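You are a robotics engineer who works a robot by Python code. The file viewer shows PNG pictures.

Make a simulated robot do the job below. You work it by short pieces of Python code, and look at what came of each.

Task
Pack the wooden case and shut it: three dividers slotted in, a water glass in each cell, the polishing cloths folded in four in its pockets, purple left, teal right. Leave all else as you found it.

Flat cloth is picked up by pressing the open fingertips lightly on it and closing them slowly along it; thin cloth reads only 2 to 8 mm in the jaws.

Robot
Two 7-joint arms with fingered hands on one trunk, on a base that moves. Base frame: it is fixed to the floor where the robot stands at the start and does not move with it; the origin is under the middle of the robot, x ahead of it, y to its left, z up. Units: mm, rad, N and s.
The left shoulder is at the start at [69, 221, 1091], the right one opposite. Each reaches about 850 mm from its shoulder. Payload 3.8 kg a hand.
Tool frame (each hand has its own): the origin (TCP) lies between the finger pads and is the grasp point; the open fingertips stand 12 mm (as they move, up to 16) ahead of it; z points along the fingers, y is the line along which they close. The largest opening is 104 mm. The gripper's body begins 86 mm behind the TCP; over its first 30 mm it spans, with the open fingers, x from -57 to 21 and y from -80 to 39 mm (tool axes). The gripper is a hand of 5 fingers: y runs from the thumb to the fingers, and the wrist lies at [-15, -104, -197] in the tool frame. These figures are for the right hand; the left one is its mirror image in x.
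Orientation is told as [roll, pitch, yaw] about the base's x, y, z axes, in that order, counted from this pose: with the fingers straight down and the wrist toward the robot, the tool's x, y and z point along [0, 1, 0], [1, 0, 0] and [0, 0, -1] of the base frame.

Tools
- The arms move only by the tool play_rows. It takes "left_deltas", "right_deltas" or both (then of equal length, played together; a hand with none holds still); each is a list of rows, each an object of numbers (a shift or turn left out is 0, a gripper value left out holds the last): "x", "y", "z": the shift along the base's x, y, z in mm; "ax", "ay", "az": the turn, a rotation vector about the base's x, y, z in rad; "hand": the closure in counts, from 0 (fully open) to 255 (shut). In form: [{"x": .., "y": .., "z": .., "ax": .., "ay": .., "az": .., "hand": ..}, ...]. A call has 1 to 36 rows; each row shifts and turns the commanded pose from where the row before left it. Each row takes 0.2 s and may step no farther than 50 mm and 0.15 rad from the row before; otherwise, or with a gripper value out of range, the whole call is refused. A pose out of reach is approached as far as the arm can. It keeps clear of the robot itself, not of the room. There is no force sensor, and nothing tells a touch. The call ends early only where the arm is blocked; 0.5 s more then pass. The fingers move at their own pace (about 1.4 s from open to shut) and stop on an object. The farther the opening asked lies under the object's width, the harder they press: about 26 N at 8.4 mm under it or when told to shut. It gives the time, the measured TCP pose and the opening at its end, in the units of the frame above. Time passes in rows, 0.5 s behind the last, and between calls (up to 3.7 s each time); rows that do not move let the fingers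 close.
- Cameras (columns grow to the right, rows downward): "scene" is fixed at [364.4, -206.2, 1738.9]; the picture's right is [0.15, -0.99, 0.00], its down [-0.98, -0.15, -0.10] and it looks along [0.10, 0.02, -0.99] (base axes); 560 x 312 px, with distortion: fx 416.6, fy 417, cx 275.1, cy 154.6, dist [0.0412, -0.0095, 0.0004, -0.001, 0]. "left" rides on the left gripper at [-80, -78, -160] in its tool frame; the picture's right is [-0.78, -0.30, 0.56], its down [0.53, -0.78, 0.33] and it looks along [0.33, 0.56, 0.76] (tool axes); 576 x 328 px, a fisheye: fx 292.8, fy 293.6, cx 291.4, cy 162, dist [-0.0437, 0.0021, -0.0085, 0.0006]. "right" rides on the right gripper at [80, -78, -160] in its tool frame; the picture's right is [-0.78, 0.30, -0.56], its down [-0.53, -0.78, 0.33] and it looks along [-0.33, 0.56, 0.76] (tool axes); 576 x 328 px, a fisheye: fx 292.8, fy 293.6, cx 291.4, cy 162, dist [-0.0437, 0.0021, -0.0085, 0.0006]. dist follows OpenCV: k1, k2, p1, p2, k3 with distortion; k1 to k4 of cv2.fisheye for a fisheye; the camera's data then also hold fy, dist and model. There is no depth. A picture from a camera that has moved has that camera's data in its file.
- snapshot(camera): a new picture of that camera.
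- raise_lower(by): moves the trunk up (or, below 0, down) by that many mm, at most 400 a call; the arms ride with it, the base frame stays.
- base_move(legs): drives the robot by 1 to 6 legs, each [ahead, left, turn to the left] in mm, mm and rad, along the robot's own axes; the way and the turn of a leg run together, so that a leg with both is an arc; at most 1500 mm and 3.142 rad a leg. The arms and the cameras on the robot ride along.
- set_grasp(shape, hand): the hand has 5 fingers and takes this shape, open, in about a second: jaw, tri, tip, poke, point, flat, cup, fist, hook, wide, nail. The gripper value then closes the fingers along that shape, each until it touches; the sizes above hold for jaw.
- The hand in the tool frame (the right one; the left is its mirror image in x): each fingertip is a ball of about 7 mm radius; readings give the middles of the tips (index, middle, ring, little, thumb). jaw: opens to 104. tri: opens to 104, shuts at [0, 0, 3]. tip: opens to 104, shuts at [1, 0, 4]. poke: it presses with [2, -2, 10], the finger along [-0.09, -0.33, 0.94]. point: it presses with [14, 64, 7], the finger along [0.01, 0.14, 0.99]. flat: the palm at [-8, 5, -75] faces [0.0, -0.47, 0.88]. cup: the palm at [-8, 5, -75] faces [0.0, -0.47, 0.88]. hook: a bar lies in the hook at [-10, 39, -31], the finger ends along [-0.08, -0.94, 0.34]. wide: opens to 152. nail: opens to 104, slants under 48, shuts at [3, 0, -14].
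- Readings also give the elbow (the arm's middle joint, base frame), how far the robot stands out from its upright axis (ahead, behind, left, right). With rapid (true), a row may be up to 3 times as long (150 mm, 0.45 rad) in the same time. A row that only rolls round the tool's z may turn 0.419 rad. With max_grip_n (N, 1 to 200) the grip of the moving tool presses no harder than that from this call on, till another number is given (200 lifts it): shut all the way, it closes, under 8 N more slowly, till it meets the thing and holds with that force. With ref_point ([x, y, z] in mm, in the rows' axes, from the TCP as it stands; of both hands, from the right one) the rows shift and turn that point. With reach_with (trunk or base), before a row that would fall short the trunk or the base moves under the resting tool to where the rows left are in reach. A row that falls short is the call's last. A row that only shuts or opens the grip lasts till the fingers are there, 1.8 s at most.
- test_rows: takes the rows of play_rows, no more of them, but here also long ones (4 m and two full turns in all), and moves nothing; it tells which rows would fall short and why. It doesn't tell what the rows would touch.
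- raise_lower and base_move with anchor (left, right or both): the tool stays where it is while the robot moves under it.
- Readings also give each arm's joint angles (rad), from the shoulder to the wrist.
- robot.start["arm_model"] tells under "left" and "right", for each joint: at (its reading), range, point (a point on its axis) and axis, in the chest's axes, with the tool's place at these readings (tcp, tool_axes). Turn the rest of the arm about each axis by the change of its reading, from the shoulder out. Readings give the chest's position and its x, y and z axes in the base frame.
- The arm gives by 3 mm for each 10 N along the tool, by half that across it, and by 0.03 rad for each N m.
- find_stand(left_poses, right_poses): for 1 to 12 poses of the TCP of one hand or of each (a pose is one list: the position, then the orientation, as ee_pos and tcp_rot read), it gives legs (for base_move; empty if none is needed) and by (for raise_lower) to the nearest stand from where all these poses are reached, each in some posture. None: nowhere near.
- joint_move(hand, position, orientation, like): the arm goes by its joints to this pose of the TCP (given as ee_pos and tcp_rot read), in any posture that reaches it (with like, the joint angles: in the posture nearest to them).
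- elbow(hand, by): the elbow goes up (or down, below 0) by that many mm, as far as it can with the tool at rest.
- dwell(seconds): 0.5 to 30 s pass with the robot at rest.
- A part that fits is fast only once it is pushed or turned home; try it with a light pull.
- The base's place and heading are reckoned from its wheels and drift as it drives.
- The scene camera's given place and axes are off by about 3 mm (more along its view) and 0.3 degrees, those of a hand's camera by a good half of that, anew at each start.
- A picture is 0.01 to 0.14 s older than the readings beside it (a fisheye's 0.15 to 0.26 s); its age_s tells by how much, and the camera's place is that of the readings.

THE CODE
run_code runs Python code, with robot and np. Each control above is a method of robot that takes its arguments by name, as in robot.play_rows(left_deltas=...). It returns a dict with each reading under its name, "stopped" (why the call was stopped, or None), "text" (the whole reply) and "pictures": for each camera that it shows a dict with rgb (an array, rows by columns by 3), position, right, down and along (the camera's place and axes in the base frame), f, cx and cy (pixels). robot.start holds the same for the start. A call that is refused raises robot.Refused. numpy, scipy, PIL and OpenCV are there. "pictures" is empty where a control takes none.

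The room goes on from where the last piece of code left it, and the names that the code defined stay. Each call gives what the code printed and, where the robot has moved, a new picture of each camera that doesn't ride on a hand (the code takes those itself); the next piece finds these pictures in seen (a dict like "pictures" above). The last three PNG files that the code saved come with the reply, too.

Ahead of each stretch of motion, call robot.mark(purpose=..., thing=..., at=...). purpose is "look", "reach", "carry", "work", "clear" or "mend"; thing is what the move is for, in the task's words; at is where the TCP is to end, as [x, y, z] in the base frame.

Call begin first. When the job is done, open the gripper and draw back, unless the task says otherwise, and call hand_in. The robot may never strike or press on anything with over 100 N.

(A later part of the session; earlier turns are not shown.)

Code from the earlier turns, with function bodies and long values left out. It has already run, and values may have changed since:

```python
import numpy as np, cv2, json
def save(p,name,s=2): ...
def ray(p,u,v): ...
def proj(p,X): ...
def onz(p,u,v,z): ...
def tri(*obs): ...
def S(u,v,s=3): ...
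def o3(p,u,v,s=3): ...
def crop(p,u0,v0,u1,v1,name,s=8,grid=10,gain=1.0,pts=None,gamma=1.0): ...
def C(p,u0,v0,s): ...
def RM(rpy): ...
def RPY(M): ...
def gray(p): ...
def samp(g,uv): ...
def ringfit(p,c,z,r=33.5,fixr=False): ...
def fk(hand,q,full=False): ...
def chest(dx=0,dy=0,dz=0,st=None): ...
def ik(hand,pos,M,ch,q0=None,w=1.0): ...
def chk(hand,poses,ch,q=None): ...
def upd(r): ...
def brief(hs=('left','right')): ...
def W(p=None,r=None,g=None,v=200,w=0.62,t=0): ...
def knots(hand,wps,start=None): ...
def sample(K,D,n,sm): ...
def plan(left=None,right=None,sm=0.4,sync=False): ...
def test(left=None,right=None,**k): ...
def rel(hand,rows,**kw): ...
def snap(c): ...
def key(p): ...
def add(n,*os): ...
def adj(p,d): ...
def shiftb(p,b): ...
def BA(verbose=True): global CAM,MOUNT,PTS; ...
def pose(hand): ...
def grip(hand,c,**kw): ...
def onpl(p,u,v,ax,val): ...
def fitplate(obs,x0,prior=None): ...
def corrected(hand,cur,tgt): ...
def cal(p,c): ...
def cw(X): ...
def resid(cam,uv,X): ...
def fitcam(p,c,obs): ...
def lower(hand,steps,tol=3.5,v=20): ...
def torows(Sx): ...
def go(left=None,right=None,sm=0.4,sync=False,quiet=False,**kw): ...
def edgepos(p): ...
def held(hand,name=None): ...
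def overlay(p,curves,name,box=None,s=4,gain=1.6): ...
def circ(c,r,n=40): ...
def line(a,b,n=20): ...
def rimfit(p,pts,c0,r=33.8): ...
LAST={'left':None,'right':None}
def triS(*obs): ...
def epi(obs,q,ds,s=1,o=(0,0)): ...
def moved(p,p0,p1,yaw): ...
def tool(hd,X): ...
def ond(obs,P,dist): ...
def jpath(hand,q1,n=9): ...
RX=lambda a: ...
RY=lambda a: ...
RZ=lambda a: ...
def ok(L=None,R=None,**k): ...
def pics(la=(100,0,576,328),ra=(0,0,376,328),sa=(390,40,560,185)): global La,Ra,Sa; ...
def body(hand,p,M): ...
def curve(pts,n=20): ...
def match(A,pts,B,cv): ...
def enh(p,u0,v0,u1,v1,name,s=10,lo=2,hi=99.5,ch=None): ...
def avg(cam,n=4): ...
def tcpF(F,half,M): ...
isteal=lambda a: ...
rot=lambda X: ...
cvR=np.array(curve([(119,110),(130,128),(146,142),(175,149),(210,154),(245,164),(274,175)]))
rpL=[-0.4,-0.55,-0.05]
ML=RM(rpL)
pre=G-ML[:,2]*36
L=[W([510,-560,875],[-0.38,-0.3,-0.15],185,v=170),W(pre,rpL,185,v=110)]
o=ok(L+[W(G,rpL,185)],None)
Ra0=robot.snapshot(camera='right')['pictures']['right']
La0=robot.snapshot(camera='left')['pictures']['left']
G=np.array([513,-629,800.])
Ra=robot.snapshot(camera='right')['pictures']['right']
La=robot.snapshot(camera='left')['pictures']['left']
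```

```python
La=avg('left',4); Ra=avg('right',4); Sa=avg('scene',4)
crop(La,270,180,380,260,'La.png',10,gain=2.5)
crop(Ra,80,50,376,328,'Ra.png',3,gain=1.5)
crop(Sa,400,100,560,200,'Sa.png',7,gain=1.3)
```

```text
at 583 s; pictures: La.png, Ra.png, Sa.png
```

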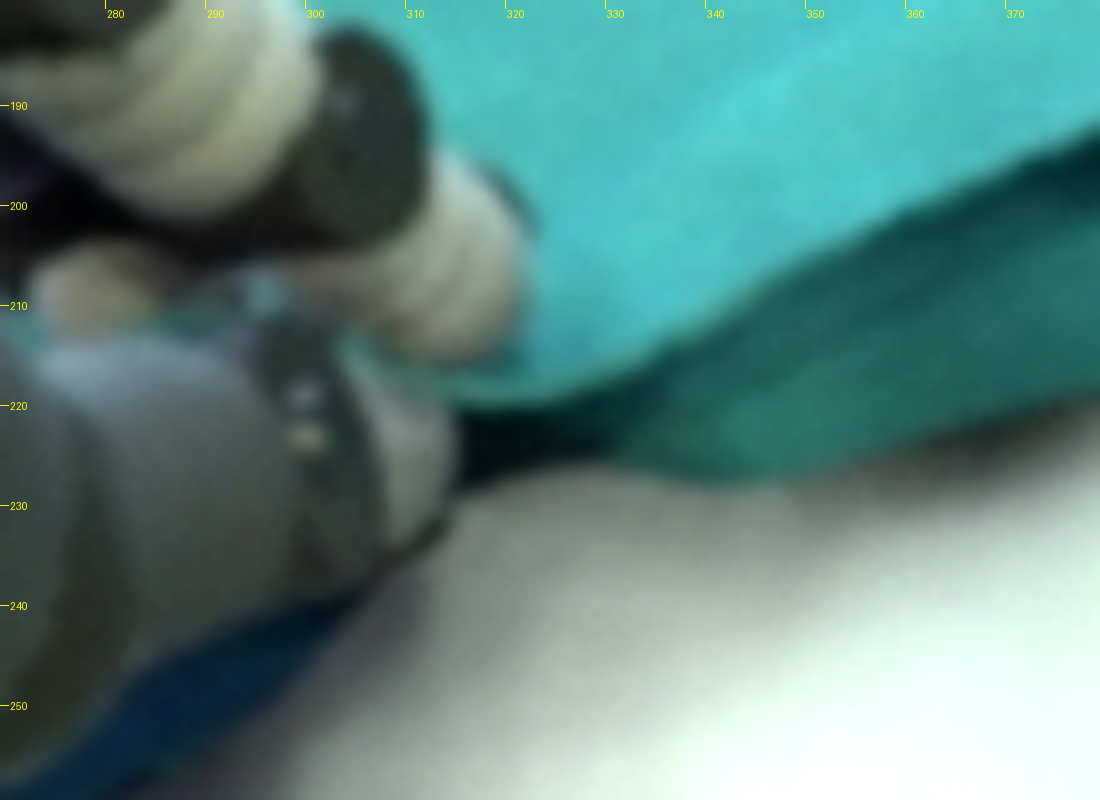

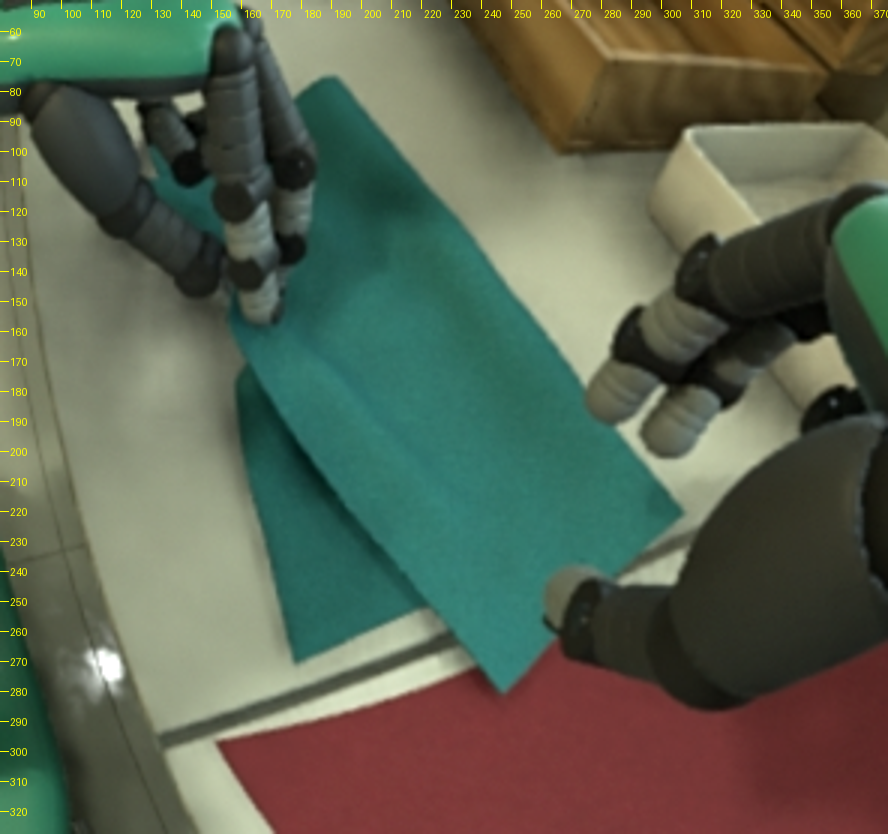

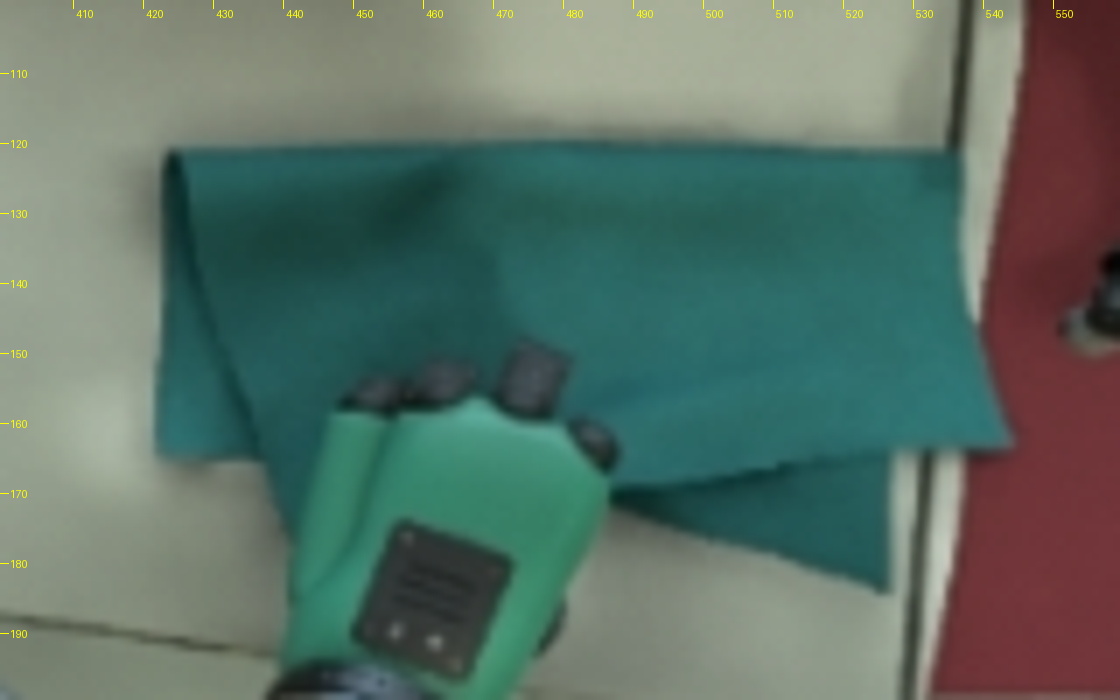

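```python
L=[W([535,-622,845],[-0.55,-0.45,-0.1],255,v=70)]
o=ok(L,None); print(o)
if o is True:
    robot.mark(purpose='mend',thing='teal cloth',at=[535,-622,845])
    r=go(left=L)
    La=robot.snapshot(camera='left')['pictures']['left']
    Ra=robot.snapshot(camera='right')['pictures']['right']
    Sa=robot.snapshot(camera='scene')['pictures']['scene']
    crop(La,150,80,526,328,'La.png',3,gain=1.5)
    crop(Ra,80,20,376,328,'Ra.png',3,gain=1.5)
    crop(Sa,400,100,560,200,'Sa.png',7,gain=1.3)
```

```text
True
left [535.3, -622.0, 846.9] [-0.553, -0.45, -0.1] w 0.2 q [1.57, 0.46, -1.92, 2.26, -0.11, -1.26, 2.21] el [451.1, -177.8, 1023.4]
t 585.0 stopped None chest [148.1, -503.2, 1098.3]
at 585 s; pictures: scene, La.png, Ra.png, Sa.png
```

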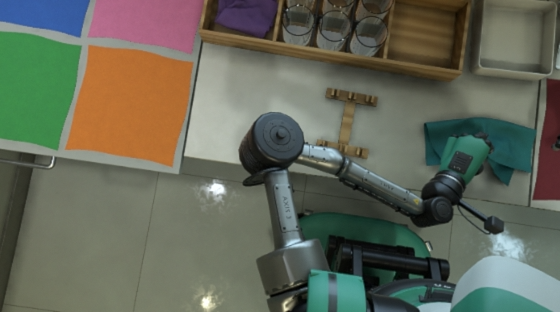

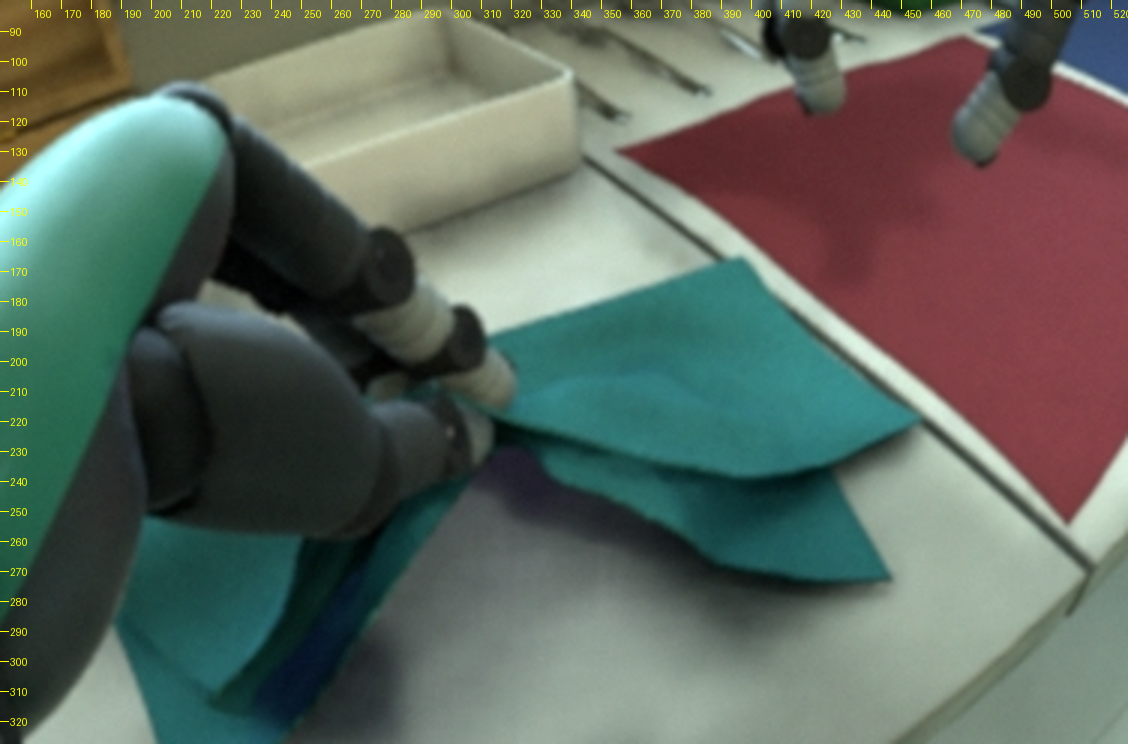

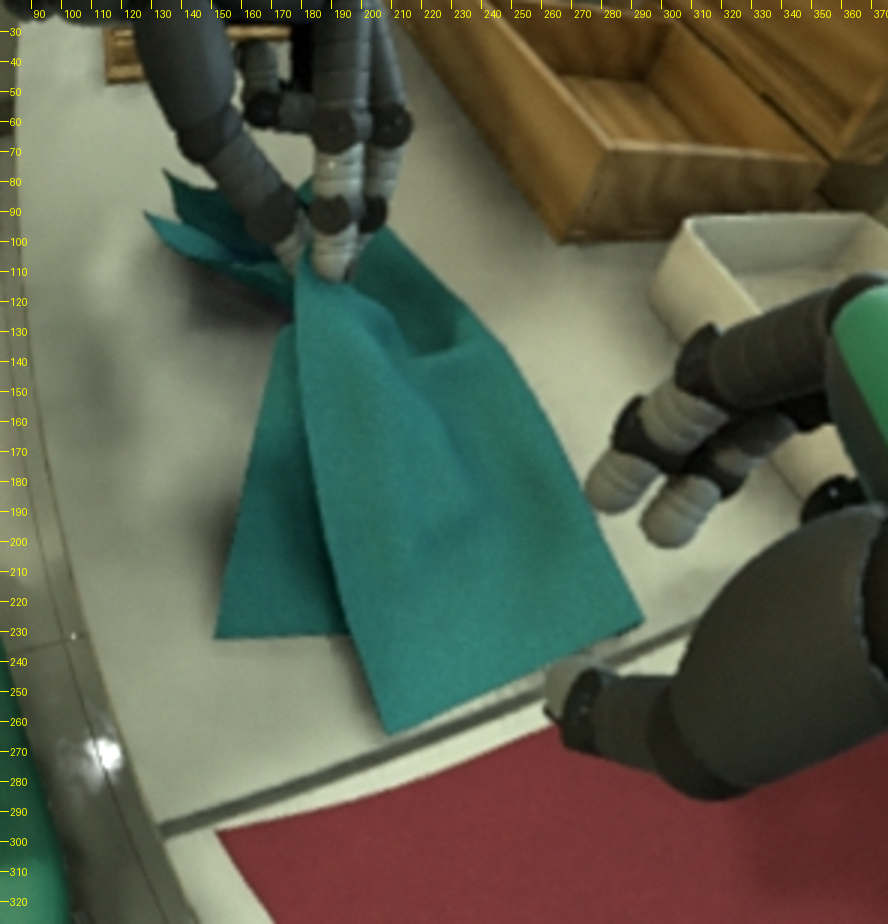

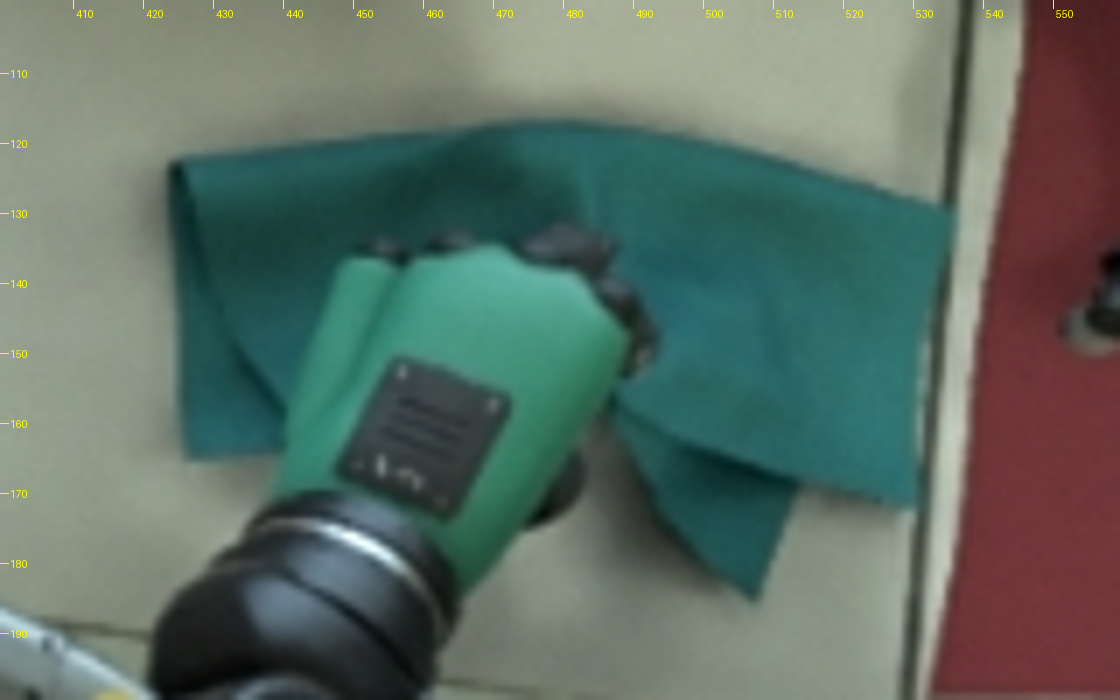

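```python
L=[W([522,-616,818],[-0.42,-0.55,-0.1],255,v=60),W([508,-614,799],[-0.35,-0.58,-0.1],255,v=50)]
L2=[W([508,-614,800],[-0.35,-0.58,-0.1],185,t=0.6),W([478,-610,806],[-0.35,-0.55,-0.1],185,v=60),W([470,-560,850],[-0.3,-0.25,-0.2],200,v=130),W([490,-500,890],[-0.3,0.0,-0.3],215,v=130)]
o=ok(L+L2,None); print(o)
if o is True:
    r=go(left=L)
    r=go(left=L2)
    La=robot.snapshot(camera='left')['pictures']['left']
    Ra=robot.snapshot(camera='right')['pictures']['right']
    Sa=robot.snapshot(camera='scene')['pictures']['scene']
    crop(La,200,20,576,328,'La.png',3,gain=1.5)
    crop(Ra,80,20,376,328,'Ra.png',3,gain=1.5)
    crop(Sa,400,100,560,200,'Sa.png',7,gain=1.3)
```

```text
['left hand would fall short: row 16, 17, 18 (row 16: joint 4 at its end (1 is at the shoulder); short by 24.0 mm and 0.087 rad; another posture of the arm reaches the last pose; with reach_with the robot looks for a place from which the rows are in reach)', 'left fingertips at the last pose, as now bent (base frame): [[487.0, -509.0, 889.0], [495.0, -493.0, 882.0], [499.0, -457.0, 945.0], [502.0, -444.0, 945.0], [483.0, -497.0, 885.0]]']
False
at 585 s; pictures: scene
```

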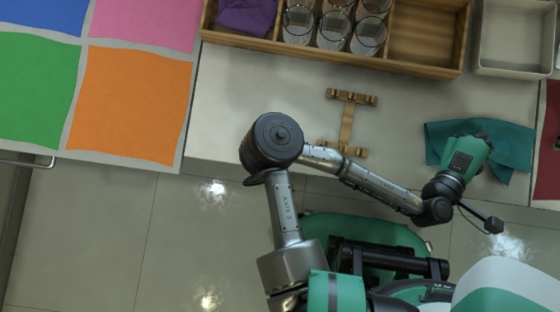

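```python
L2=[W([508,-614,800],[-0.35,-0.58,-0.1],185,t=0.6),W([482,-614,805],[-0.35,-0.5,-0.1],185,v=60),W([480,-606,832],[-0.3,-0.15,-0.1],195,v=130),W([490,-560,872],[-0.25,0.25,-0.15],215,v=130)]
o=ok(L+L2,None); print(o)
if o is True:
    r=go(left=L)
    r=go(left=L2)
    La=robot.snapshot(camera='left')['pictures']['left']
    Ra=robot.snapshot(camera='right')['pictures']['right']
    Sa=robot.snapshot(camera='scene')['pictures']['scene']
    crop(La,200,20,576,328,'La.png',3,gain=1.5)
    crop(Ra,80,20,376,328,'Ra.png',3,gain=1.5)
    crop(Sa,400,100,560,200,'Sa.png',7,gain=1.3)
```

```text
True
left [508.2, -613.0, 799.8] [-0.356, -0.582, -0.093] w 0.2 q [1.46, 0.29, -2.05, 2.19, -0.28, -1.59, 2.14] el [453.6, -223.0, 986.9]
t 587.2 stopped None chest [148.1, -503.2, 1098.5]
left [490.6, -559.4, 871.3] [-0.25, 0.247, -0.149] w 17.0 q [1.59, 0.52, -1.45, 2.22, 1.05, -1.47, 1.63] el [450.7, -162.6, 1045.3]
t 591.4 stopped None chest [148.9, -503.0, 1099.3]
at 591 s; pictures: scene, La.png, Ra.png, Sa.png
```

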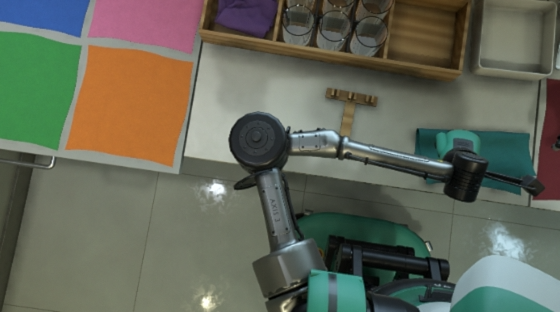

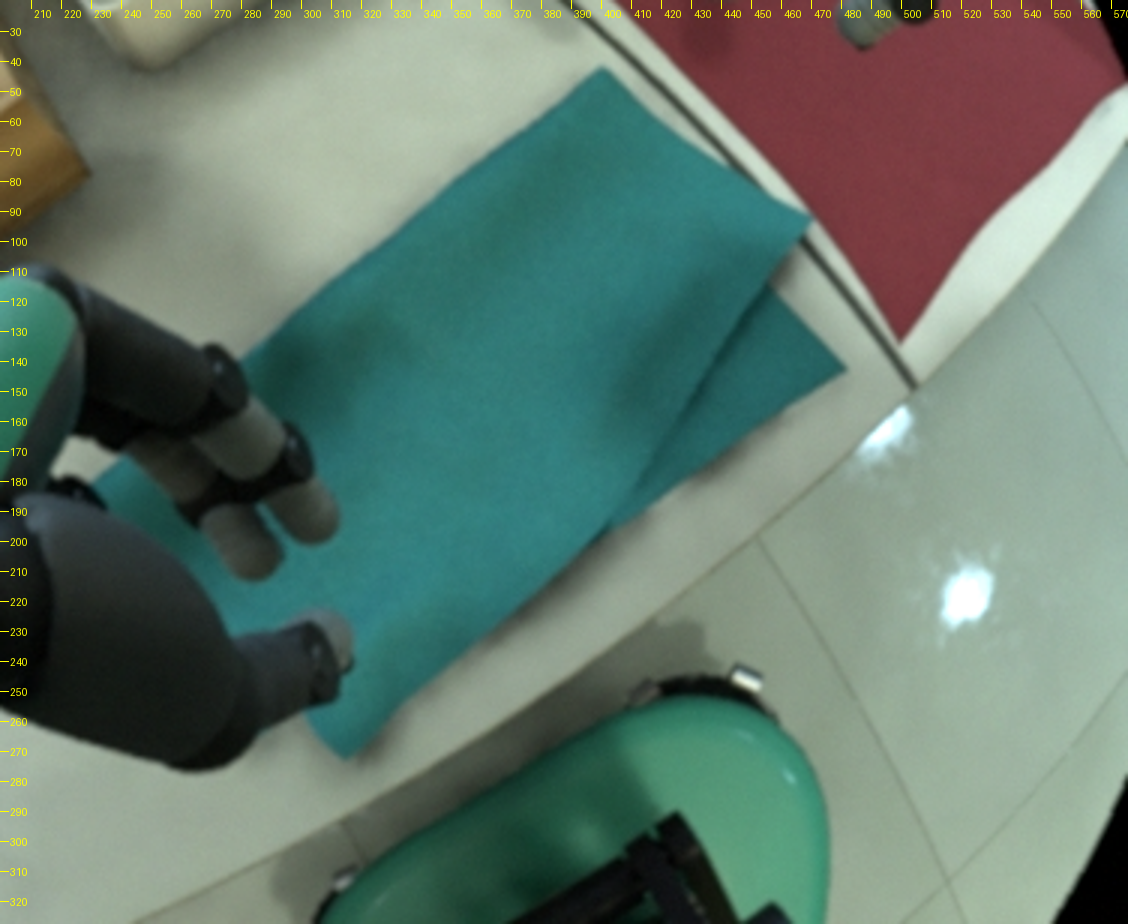

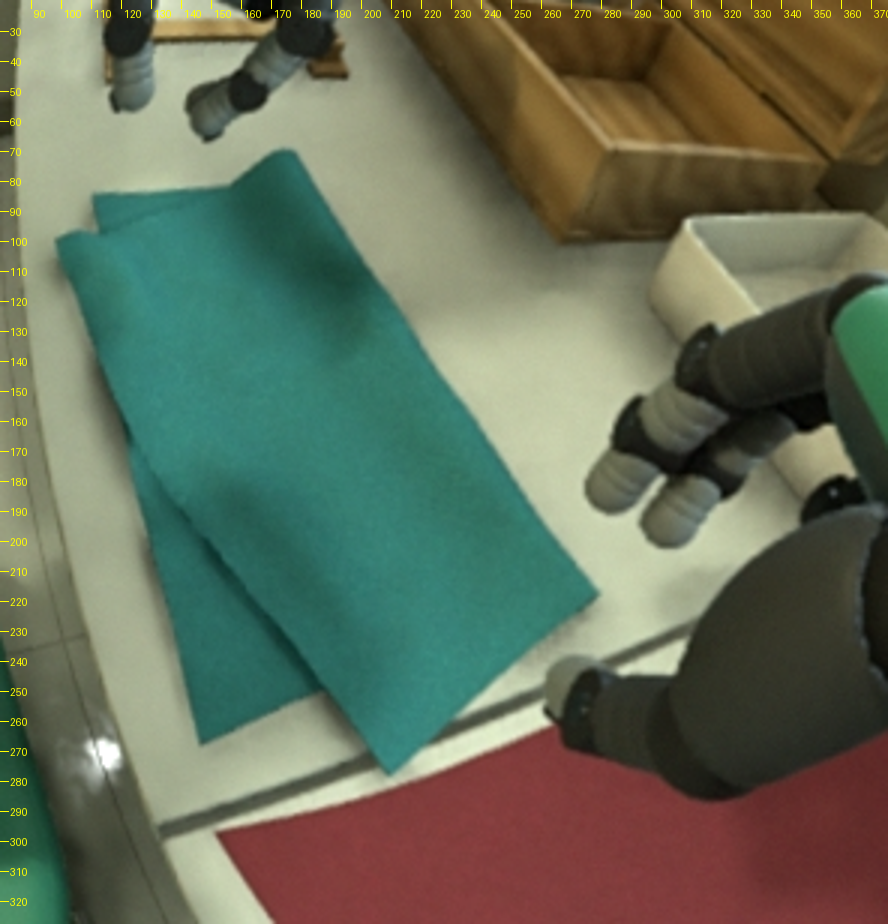

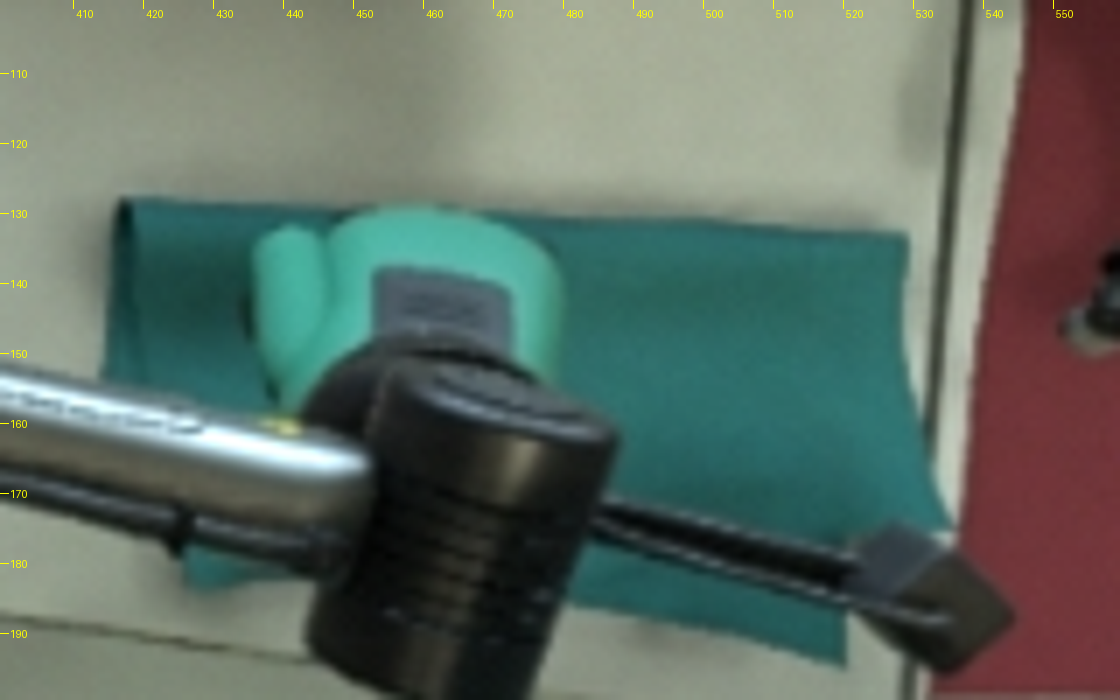

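```python
print('UL',tri((Ra,98,99.5),(La,314,272)))
print('LL',onz(Ra,111,84.5,781),onz(Ra,111,84.5,785))
print('LR',tri((Ra,146.5,267.5),(La,482,142.5)))
print('UR',tri((Ra,210,277.5),(La,471,92)))
print('FR',tri((Ra,279,217),(La,401,42)))
print('FL',triS((Ra,175,70),(Sa,417,128)))
print('cross R',tri((Ra,188,249),(La,457,114)),'cross near',tri((Ra,123,165),(La,403,195)), 'cross L',onz(Ra,113,97,781))
crop(Ra,85,60,185,140,'Ra.png',10,gain=1.5)
```

```text
UL (array([ 451.9, -529.2,  785.7]), [0.0, 0.0])
LL [ 473.2915289 -495.2690415  781.       ] [ 472.61812356 -500.69753442  785.        ]
LR (array([ 458.7, -743.4,  780. ]), [0.6, 0.6])
UR (array([ 507.3, -770.9,  784.7]), [0.4, 0.4])
FR (array([ 597.6, -742.4,  793.9]), [0.0, 0.0])
FL (array([ 566.4, -498.1,  798.2]), [0.9, 0.9])
cross R (array([ 499.8, -739.2,  782.5]), [1.7, 1.7]) cross near (array([ 466.9, -638.3,  787.2]), [0.5, 0.5]) cross L [ 473.3553904  -522.65741143  781.        ]
at 591 s; pictures: Ra.png
```

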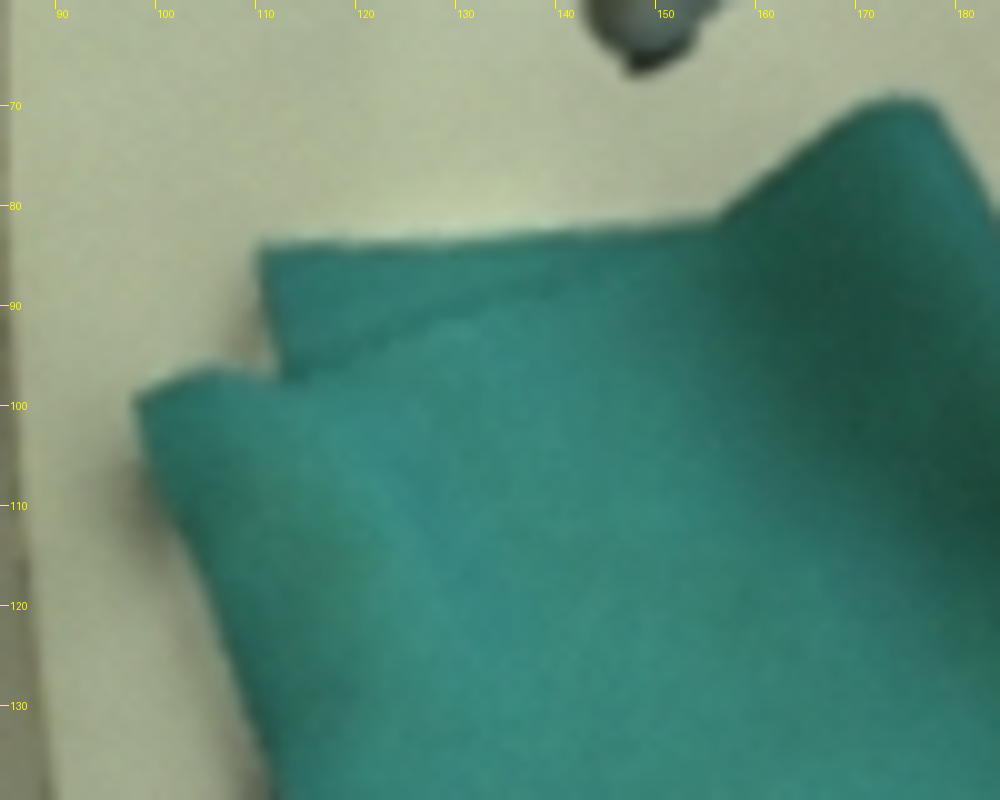

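```python
r=robot.set_grasp(shape='tip',hand='left')
print([k for k in r.keys()])
print(r['text'][-1500:])
```

```text
['stopped', 'text', 'time_s', 'left_ee_pos', 'left_tcp_rot', 'left_width', 'left_shape', 'left_fingertips', 'left_joint angles', 'left_elbow', 'right_ee_pos', 'right_tcp_rot', 'right_width', 'right_shape', 'right_fingertips', 'right_joint angles', 'right_elbow', 'trunk travel left (down, up)', 'robot x, y, heading', 'stands out', 'chest position', 'chest axes', 'pictures']
time_s: 592.3
left_ee_pos: [490.8, -559.4, 871.1]
left_tcp_rot: [-0.25, 0.247, -0.148]
left_width: 96.6
left_shape: tip
left_fingertips: [[-1.0, 56.3, 2.6], [9.1, -3.7, -45.8], [25.0, -7.7, -56.0], [37.2, -7.2, -61.7], [0.3, -58.5, 1.3]]
left_joint angles: [1.587, 0.524, -1.449, 2.22, 1.052, -1.466, 1.635]
left_elbow: [450.7, -162.6, 1045.3]
right_ee_pos: [544.6, -770.1, 873.6]
right_tcp_rot: [0.248, -0.255, 0.749]
right_width: 32.6
right_shape: tri
right_fingertips: [[8.4, 23.4, 3.9], [-8.6, 23.9, 4.2], [-24.5, -7.1, -55.0], [-36.2, -7.9, -62.2], [-0.7, -25.5, 2.9]]
right_joint angles: [-0.597, 1.309, 0.714, 2.126, 2.018, -0.864, -0.567]
right_elbow: [163.5, -1010.2, 1036.6]
trunk travel left (down, up): [-175.0, 282.0]
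robot x, y, heading: [116.5, -506.8, 0.002]
stands out: [485.0, 333.0, 399.0, 577.0]
chest position: [149.0, -502.9, 1099.3]
chest axes: [[0.9782, 0.0027, -0.2075], [-0.0028, 1.0, 0.0001], [0.2075, 0.0005, 0.9782]]
at 592 s; pictures: scene
```

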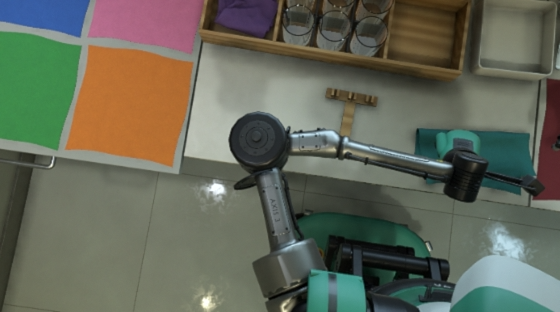

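```python
LAST['left']=None
rpL=[0,-0.02,-1.41]; ML=RM(rpL)
GL=np.array([459,-517,785.])-ML@np.array([0.3,-22.5,3])
rpR=[0.3,0.12,1.57]; MR=RM(rpR)
GRr=np.array([467,-733,786.])-MR@np.array([-8.6,23.9,4.2])
print(GL,GRr, GRr+MR@np.array([8.4,23.4,3.9]), GRr+MR@np.array([-0.7,-25.5,2.9]))
L=[W([472,-545,845],[-0.1,0.1,-0.9],185,v=130),W(GL+[0,0,20],rpL,183,v=100)]
R=[W([490,-762,848],[0.28,0,1.25],170,v=130),W(GRr+[0,0,20],rpR,170,v=100)]
o=ok(L+[W(GL,rpL),W([480,-505,820],rpL)],R+[W(GRr,rpR),W(GRr,rpR)],sync=True); print(o)
if o is True:
    robot.mark(purpose='mend',thing='teal cloth',at=GL.tolist())
    r=go(left=L,right=R,sync=True)
    print(r['left_fingertips'], r['right_fingertips'])
    La=robot.snapshot(camera='left')['pictures']['left']
    Ra=robot.snapshot(camera='right')['pictures']['right']
    crop(La,220,130,400,300,'La.png',6,gain=1.5)
    crop(Ra,180,120,360,300,'Ra.png',6,gain=1.5)
```

```text
[ 462.29589092 -539.19411971  788.44937002] [ 460.00702271 -755.93798469  795.3678774 ] [ 450.84805181 -732.84781701  791.33211122] [ 459.79830559 -781.61087078  795.46460986]
True
left [462.2, -537.9, 807.9] [0.003, -0.017, -1.408] w 29.9 q [1.54, 0.74, -1.63, 2.26, 1.2, -0.85, 0.15] el [411.4, -105.1, 1033.1]
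right [460.9, -755.2, 814.5] [0.3, 0.12, 1.572] w 32.6 q [-0.67, 1.83, 0.57, 2.06, 2.21, -1.14, -1.05] el [274.9, -1002.7, 1127.3]
t 595.4 stopped None chest [149.0, -502.8, 1099.3]
[[0.2, 22.0, 4.0], [9.0, -3.9, -46.9], [24.5, -7.1, -54.6], [35.9, -8.1, -62.2], [-0.2, -22.9, 2.6]] [[8.4, 23.4, 3.9], [-8.6, 23.9, 4.2], [-24.5, -7.1, -55.0], [-36.2, -7.9, -62.2], [-0.7, -25.5, 2.9]]
at 595 s; pictures: scene, La.png, Ra.png
```

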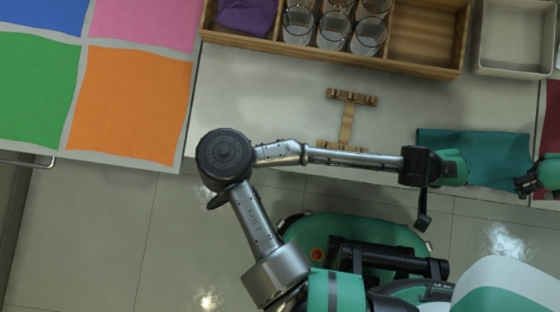

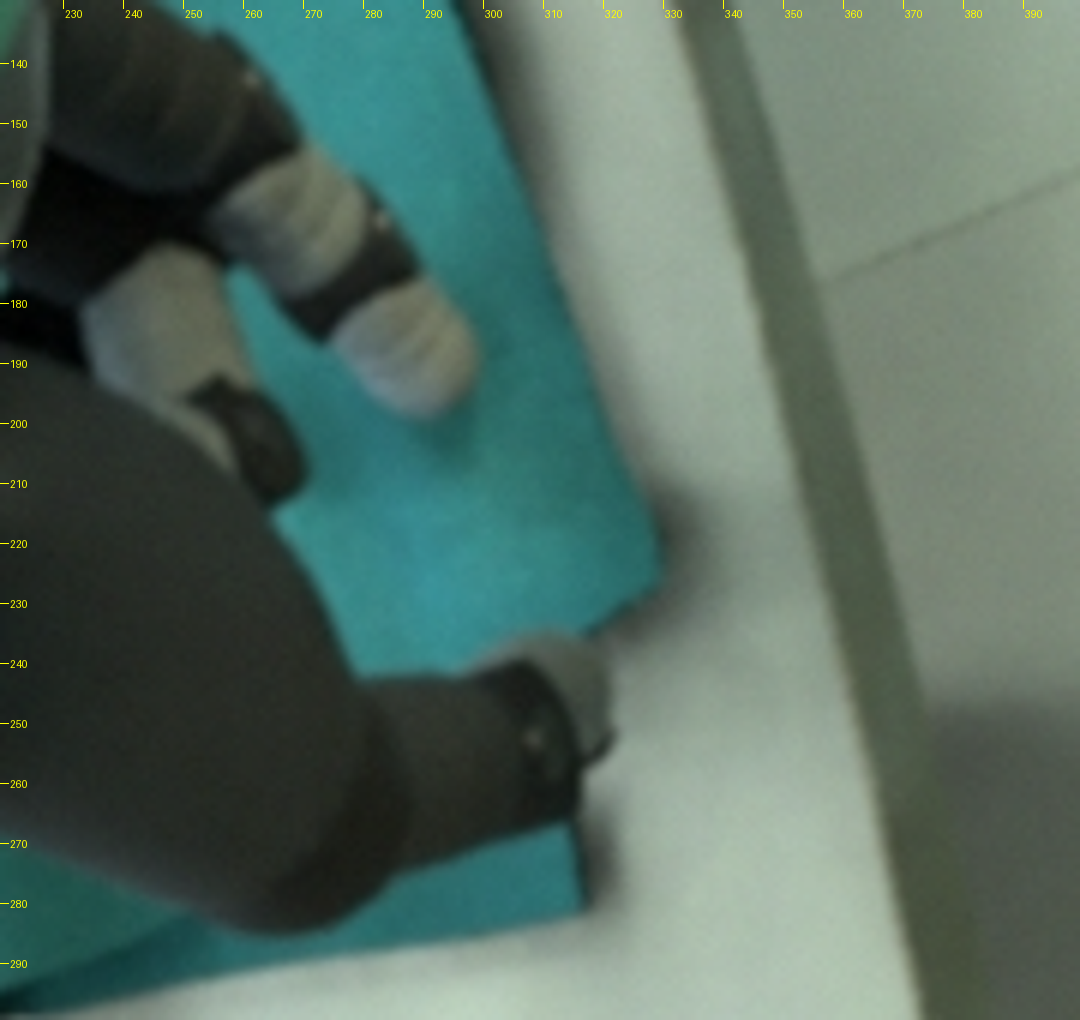

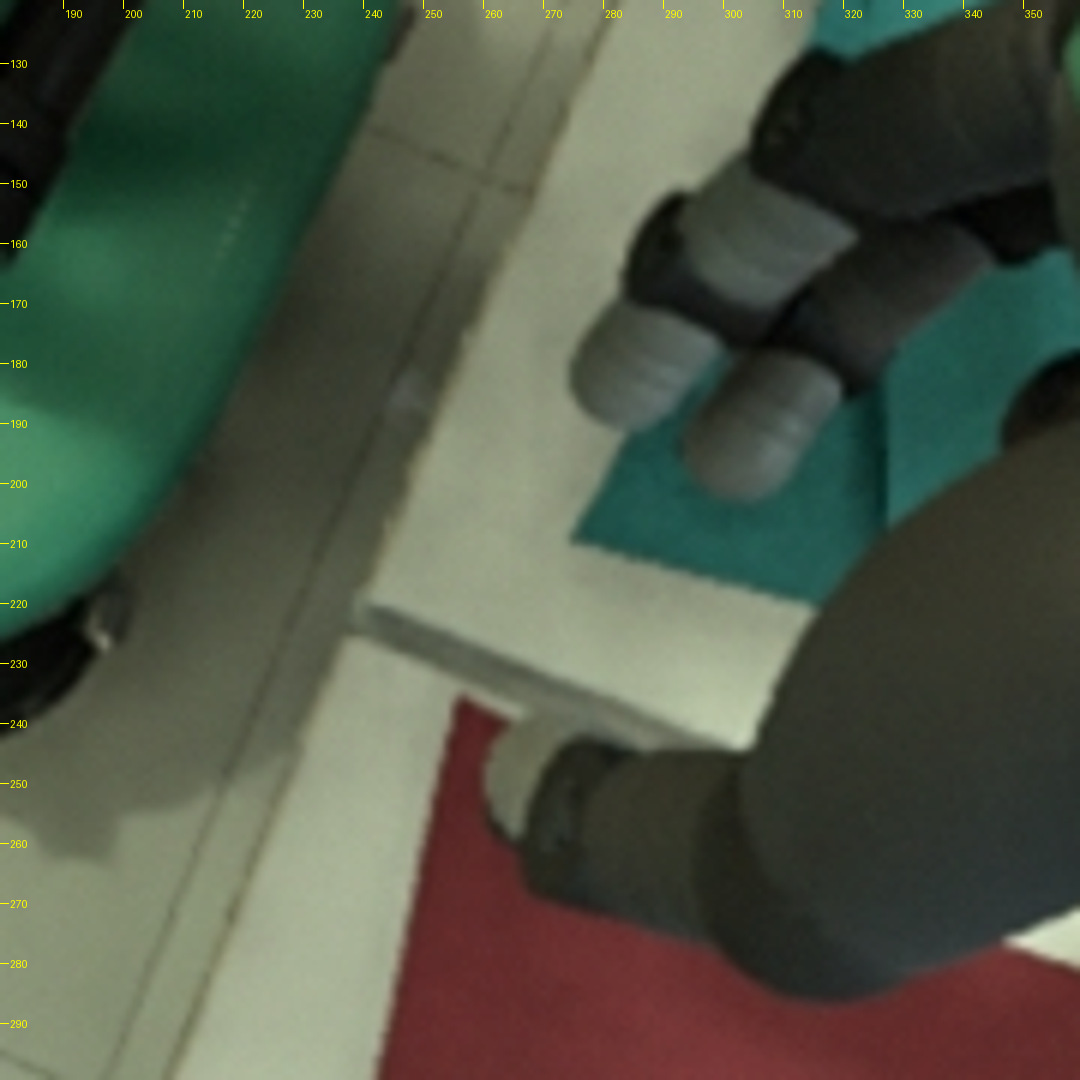

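```python
print('UL',onz(La,330,226,785),'edge',onz(La,321,202,785),onz(La,310,166,786),onz(La,297,133,786),'left edge',onz(La,316,235.5,785))
print('LL',onz(La,317,281,781), onz(La,314,267,781))
print('LR',onz(Ra,274,209.5,780),'upper edge',onz(Ra,327,190,784),onz(Ra,327,205,784))
for hd,P_,M_ in (('left',GL,ML),('right',GRr,MR)):
    print(hd,[(P_+M_@np.array(t)).round(1) for t in np.array(r[hd+'_fingertips'])[[0,1,4]]])
```

```text
UL [ 451.78071907 -533.24291428  785.        ] edge [ 454.68012654 -553.17036186  785.        ] [ 456.74046342 -584.64164249  786.        ] [ 461.96055983 -619.92361769  786.        ] left edge [ 464.18132654 -530.04212391  785.        ]
LL [ 472.52104871 -497.82168628  781.        ] [ 472.817102   -508.62910212  781.        ]
LR [ 457.35029185 -743.41727757  780.        ] upper edge [ 492.23330076 -711.08439141  784.        ] [ 496.16610558 -723.44310582  784.        ]
left [array([ 466. , -561. ,  784.9]), array([ 470.4, -533. ,  835.3]), array([ 458.4, -516.7,  785.4])]
right [array([ 450.8, -732.8,  791.3]), array([ 467., -733.,  786.]), array([ 459.8, -781.6,  795.5])]
at 595 s; pictures: none, as the robot has not moved
```

```python
GL=GL+np.array([-1.5,-5,0.5])
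r=go(left=[W(GL+[0,0,8],rpL,183,v=60),W(GL,rpL,183,v=25)],right=[W(GRr+[0,0,8],rpR,170,v=60),W(GRr,rpR,170,v=25)],sync=True)
print(GL,GRr)
print(r['left_fingertips'], r['right_fingertips'])
La=robot.snapshot(camera='left')['pictures']['left']
Ra=robot.snapshot(camera='right')['pictures']['right']
crop(La,240,150,380,300,'La.png',6,gain=1.8)
crop(Ra,220,140,360,280,'Ra.png',6,gain=1.8)
```

```text
left [460.5, -546.7, 791.9] [0.006, -0.016, -1.406] w 31.6 q [1.5, 0.71, -1.65, 2.23, 1.14, -0.84, 0.17] el [418.1, -111.5, 1024.3]
right [459.2, -754.1, 796.3] [0.298, 0.118, 1.57] w 32.9 q [-0.72, 1.85, 0.55, 2.04, 2.21, -1.09, -1.08] el [281.9, -999.9, 1128.5]
t 596.9 stopped None chest [147.3, -503.2, 1098.0]
[ 460.79589092 -544.19411971  788.94937002] [ 460.00702271 -755.93798469  795.3678774 ]
[[-0.6, 22.3, 4.4], [9.0, -3.9, -46.9], [24.5, -7.1, -54.6], [35.9, -8.1, -62.2], [0.1, -24.2, 3.7]] [[8.4, 23.4, 3.9], [-8.2, 22.0, 3.1], [-24.5, -7.1, -55.0], [-36.2, -7.9, -62.2], [-0.7, -25.5, 2.9]]
at 597 s; pictures: scene, La.png, Ra.png
```

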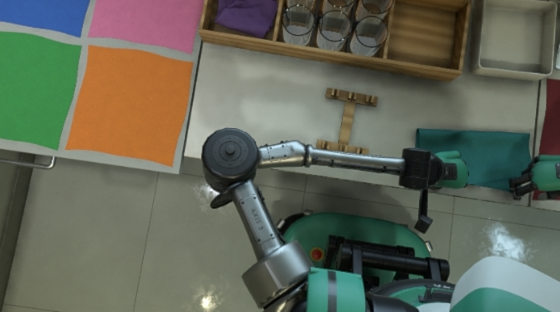

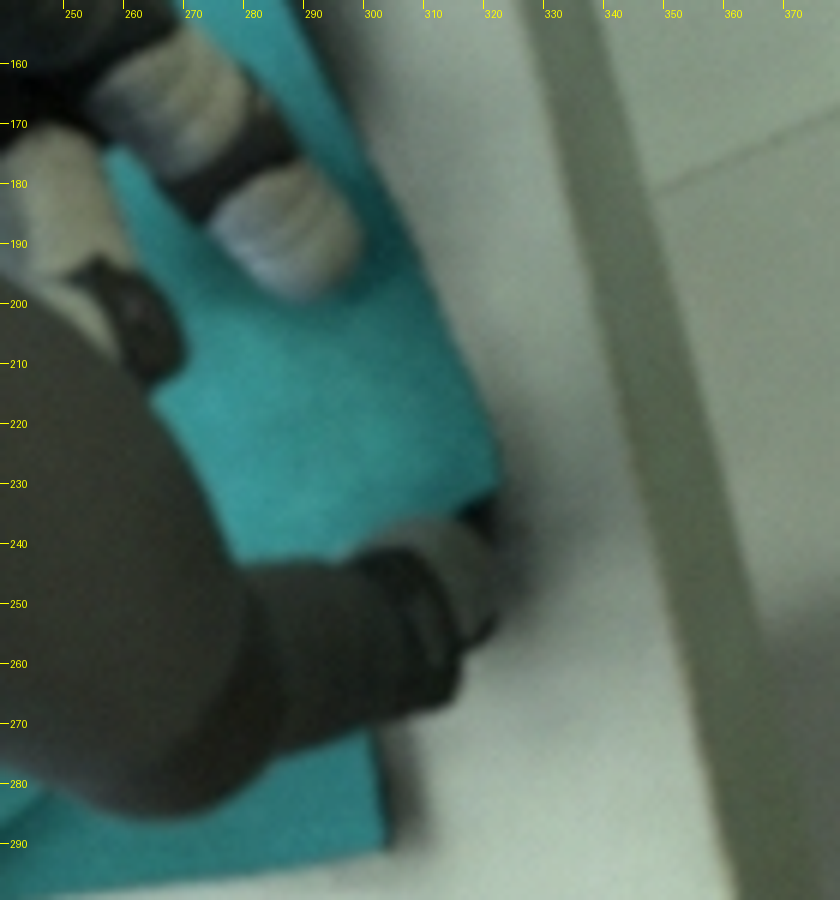

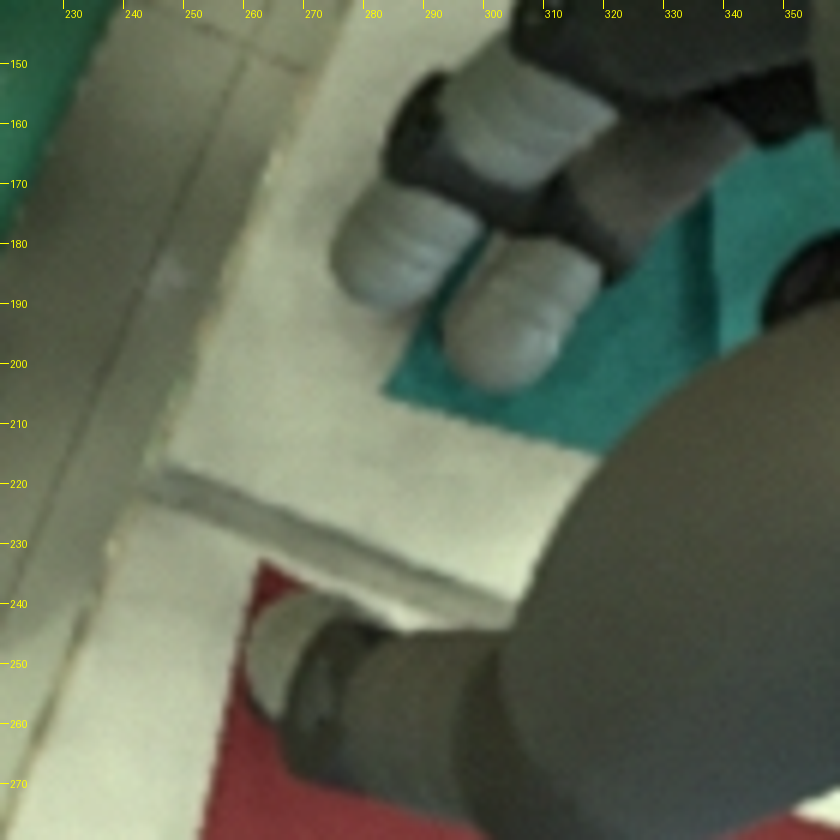

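```python
rows=[{'hand':c} for c in (195,207,219,231,243,255)]+[{'hand':255}]*4
r=robot.play_rows(left_deltas=rows,max_grip_n=15)
print(r['left_ee_pos'],r['left_width'],r['left_fingertips'])
La=robot.snapshot(camera='left')['pictures']['left']
crop(La,240,150,380,300,'La.png',6,gain=1.8)
```

```text
[459.9, -545.6, 790.4] 13.3 [[-2.5, 7.1, 1.1], [9.3, -1.5, -59.5], [25.3, -4.1, -65.2], [36.1, -5.8, -70.7], [-1.2, -8.0, 0.9]]
at 599 s; pictures: scene, La.png
```

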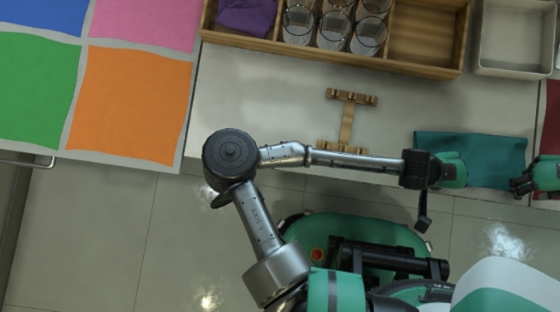

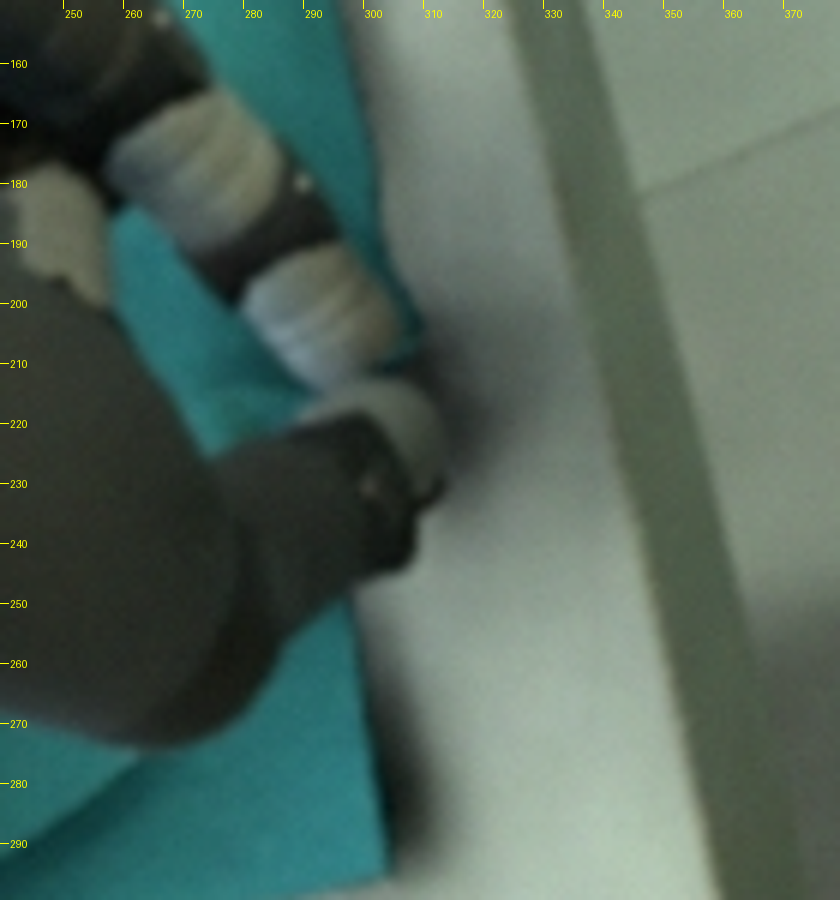

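```python
LAST['left']=None
r=go(left=[W([461,-544,803],rpL,255,v=30)])
print(r['left_width'],r['left_fingertips'])
La=robot.snapshot(camera='left')['pictures']['left']
crop(La,240,130,380,320,'La.png',6,gain=1.8)
```

```text
left [460.4, -542.3, 798.5] [-0.005, -0.019, -1.415] w 8.2 q [1.52, 0.73, -1.64, 2.23, 1.19, -0.84, 0.14] el [416.5, -103.4, 1028.2]
t 600.5 stopped None chest [147.8, -503.5, 1097.8]
8.2 [[-1.7, 7.6, 2.7], [8.9, -3.9, -55.1], [25.1, -6.9, -64.0], [35.9, -6.5, -67.7], [-0.4, -7.7, 1.2]]
at 601 s; pictures: scene, La.png
```

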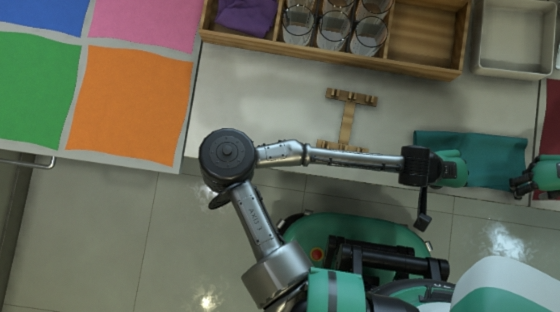

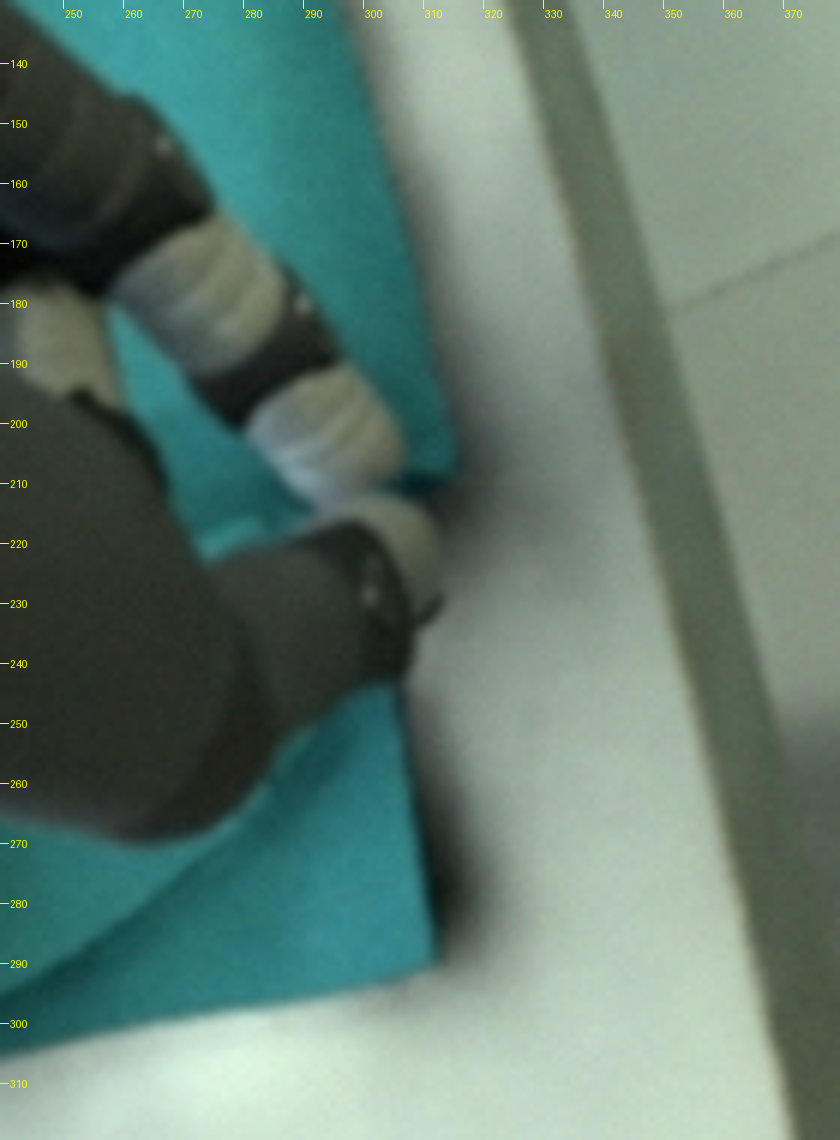

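```python
La=avg('left',4); Ra=avg('right',4); Sa=avg('scene',4)
print('UL',onz(La,316,207,783),onz(La,316,207,792),'LL',onz(La,312,290,781),onz(La,312,290,788))
print('left edge',[onz(La,u,v,785).round() for u,v in [(297,248),(280,265),(260,281),(240,295)]])
print('near edge',[onz(La,u,v,785).round() for u,v in [(310,180),(303,155),(297,130)]])
crop(La,150,0,450,328,'La.png',3,gain=1.5)
crop(Ra,200,20,576,328,'Ra.png',3,gain=1.5)
crop(Sa,400,110,560,210,'Sa.png',7,gain=1.3)
```

```text
UL [ 453.18645451 -548.98574014  783.        ] [ 448.8911077  -545.18464925  792.        ] LL [ 469.80503938 -493.148749    781.        ] [ 465.83929212 -492.45367554  788.        ]
left edge [array([ 473., -524.,  785.]), array([ 490., -516.,  785.]), array([ 510., -508.,  785.]), array([ 532., -500.,  785.])]
near edge [array([ 452., -570.,  785.]), array([ 454., -592.,  785.]), array([ 454., -616.,  785.])]
at 601 s; pictures: La.png, Ra.png, Sa.png
```

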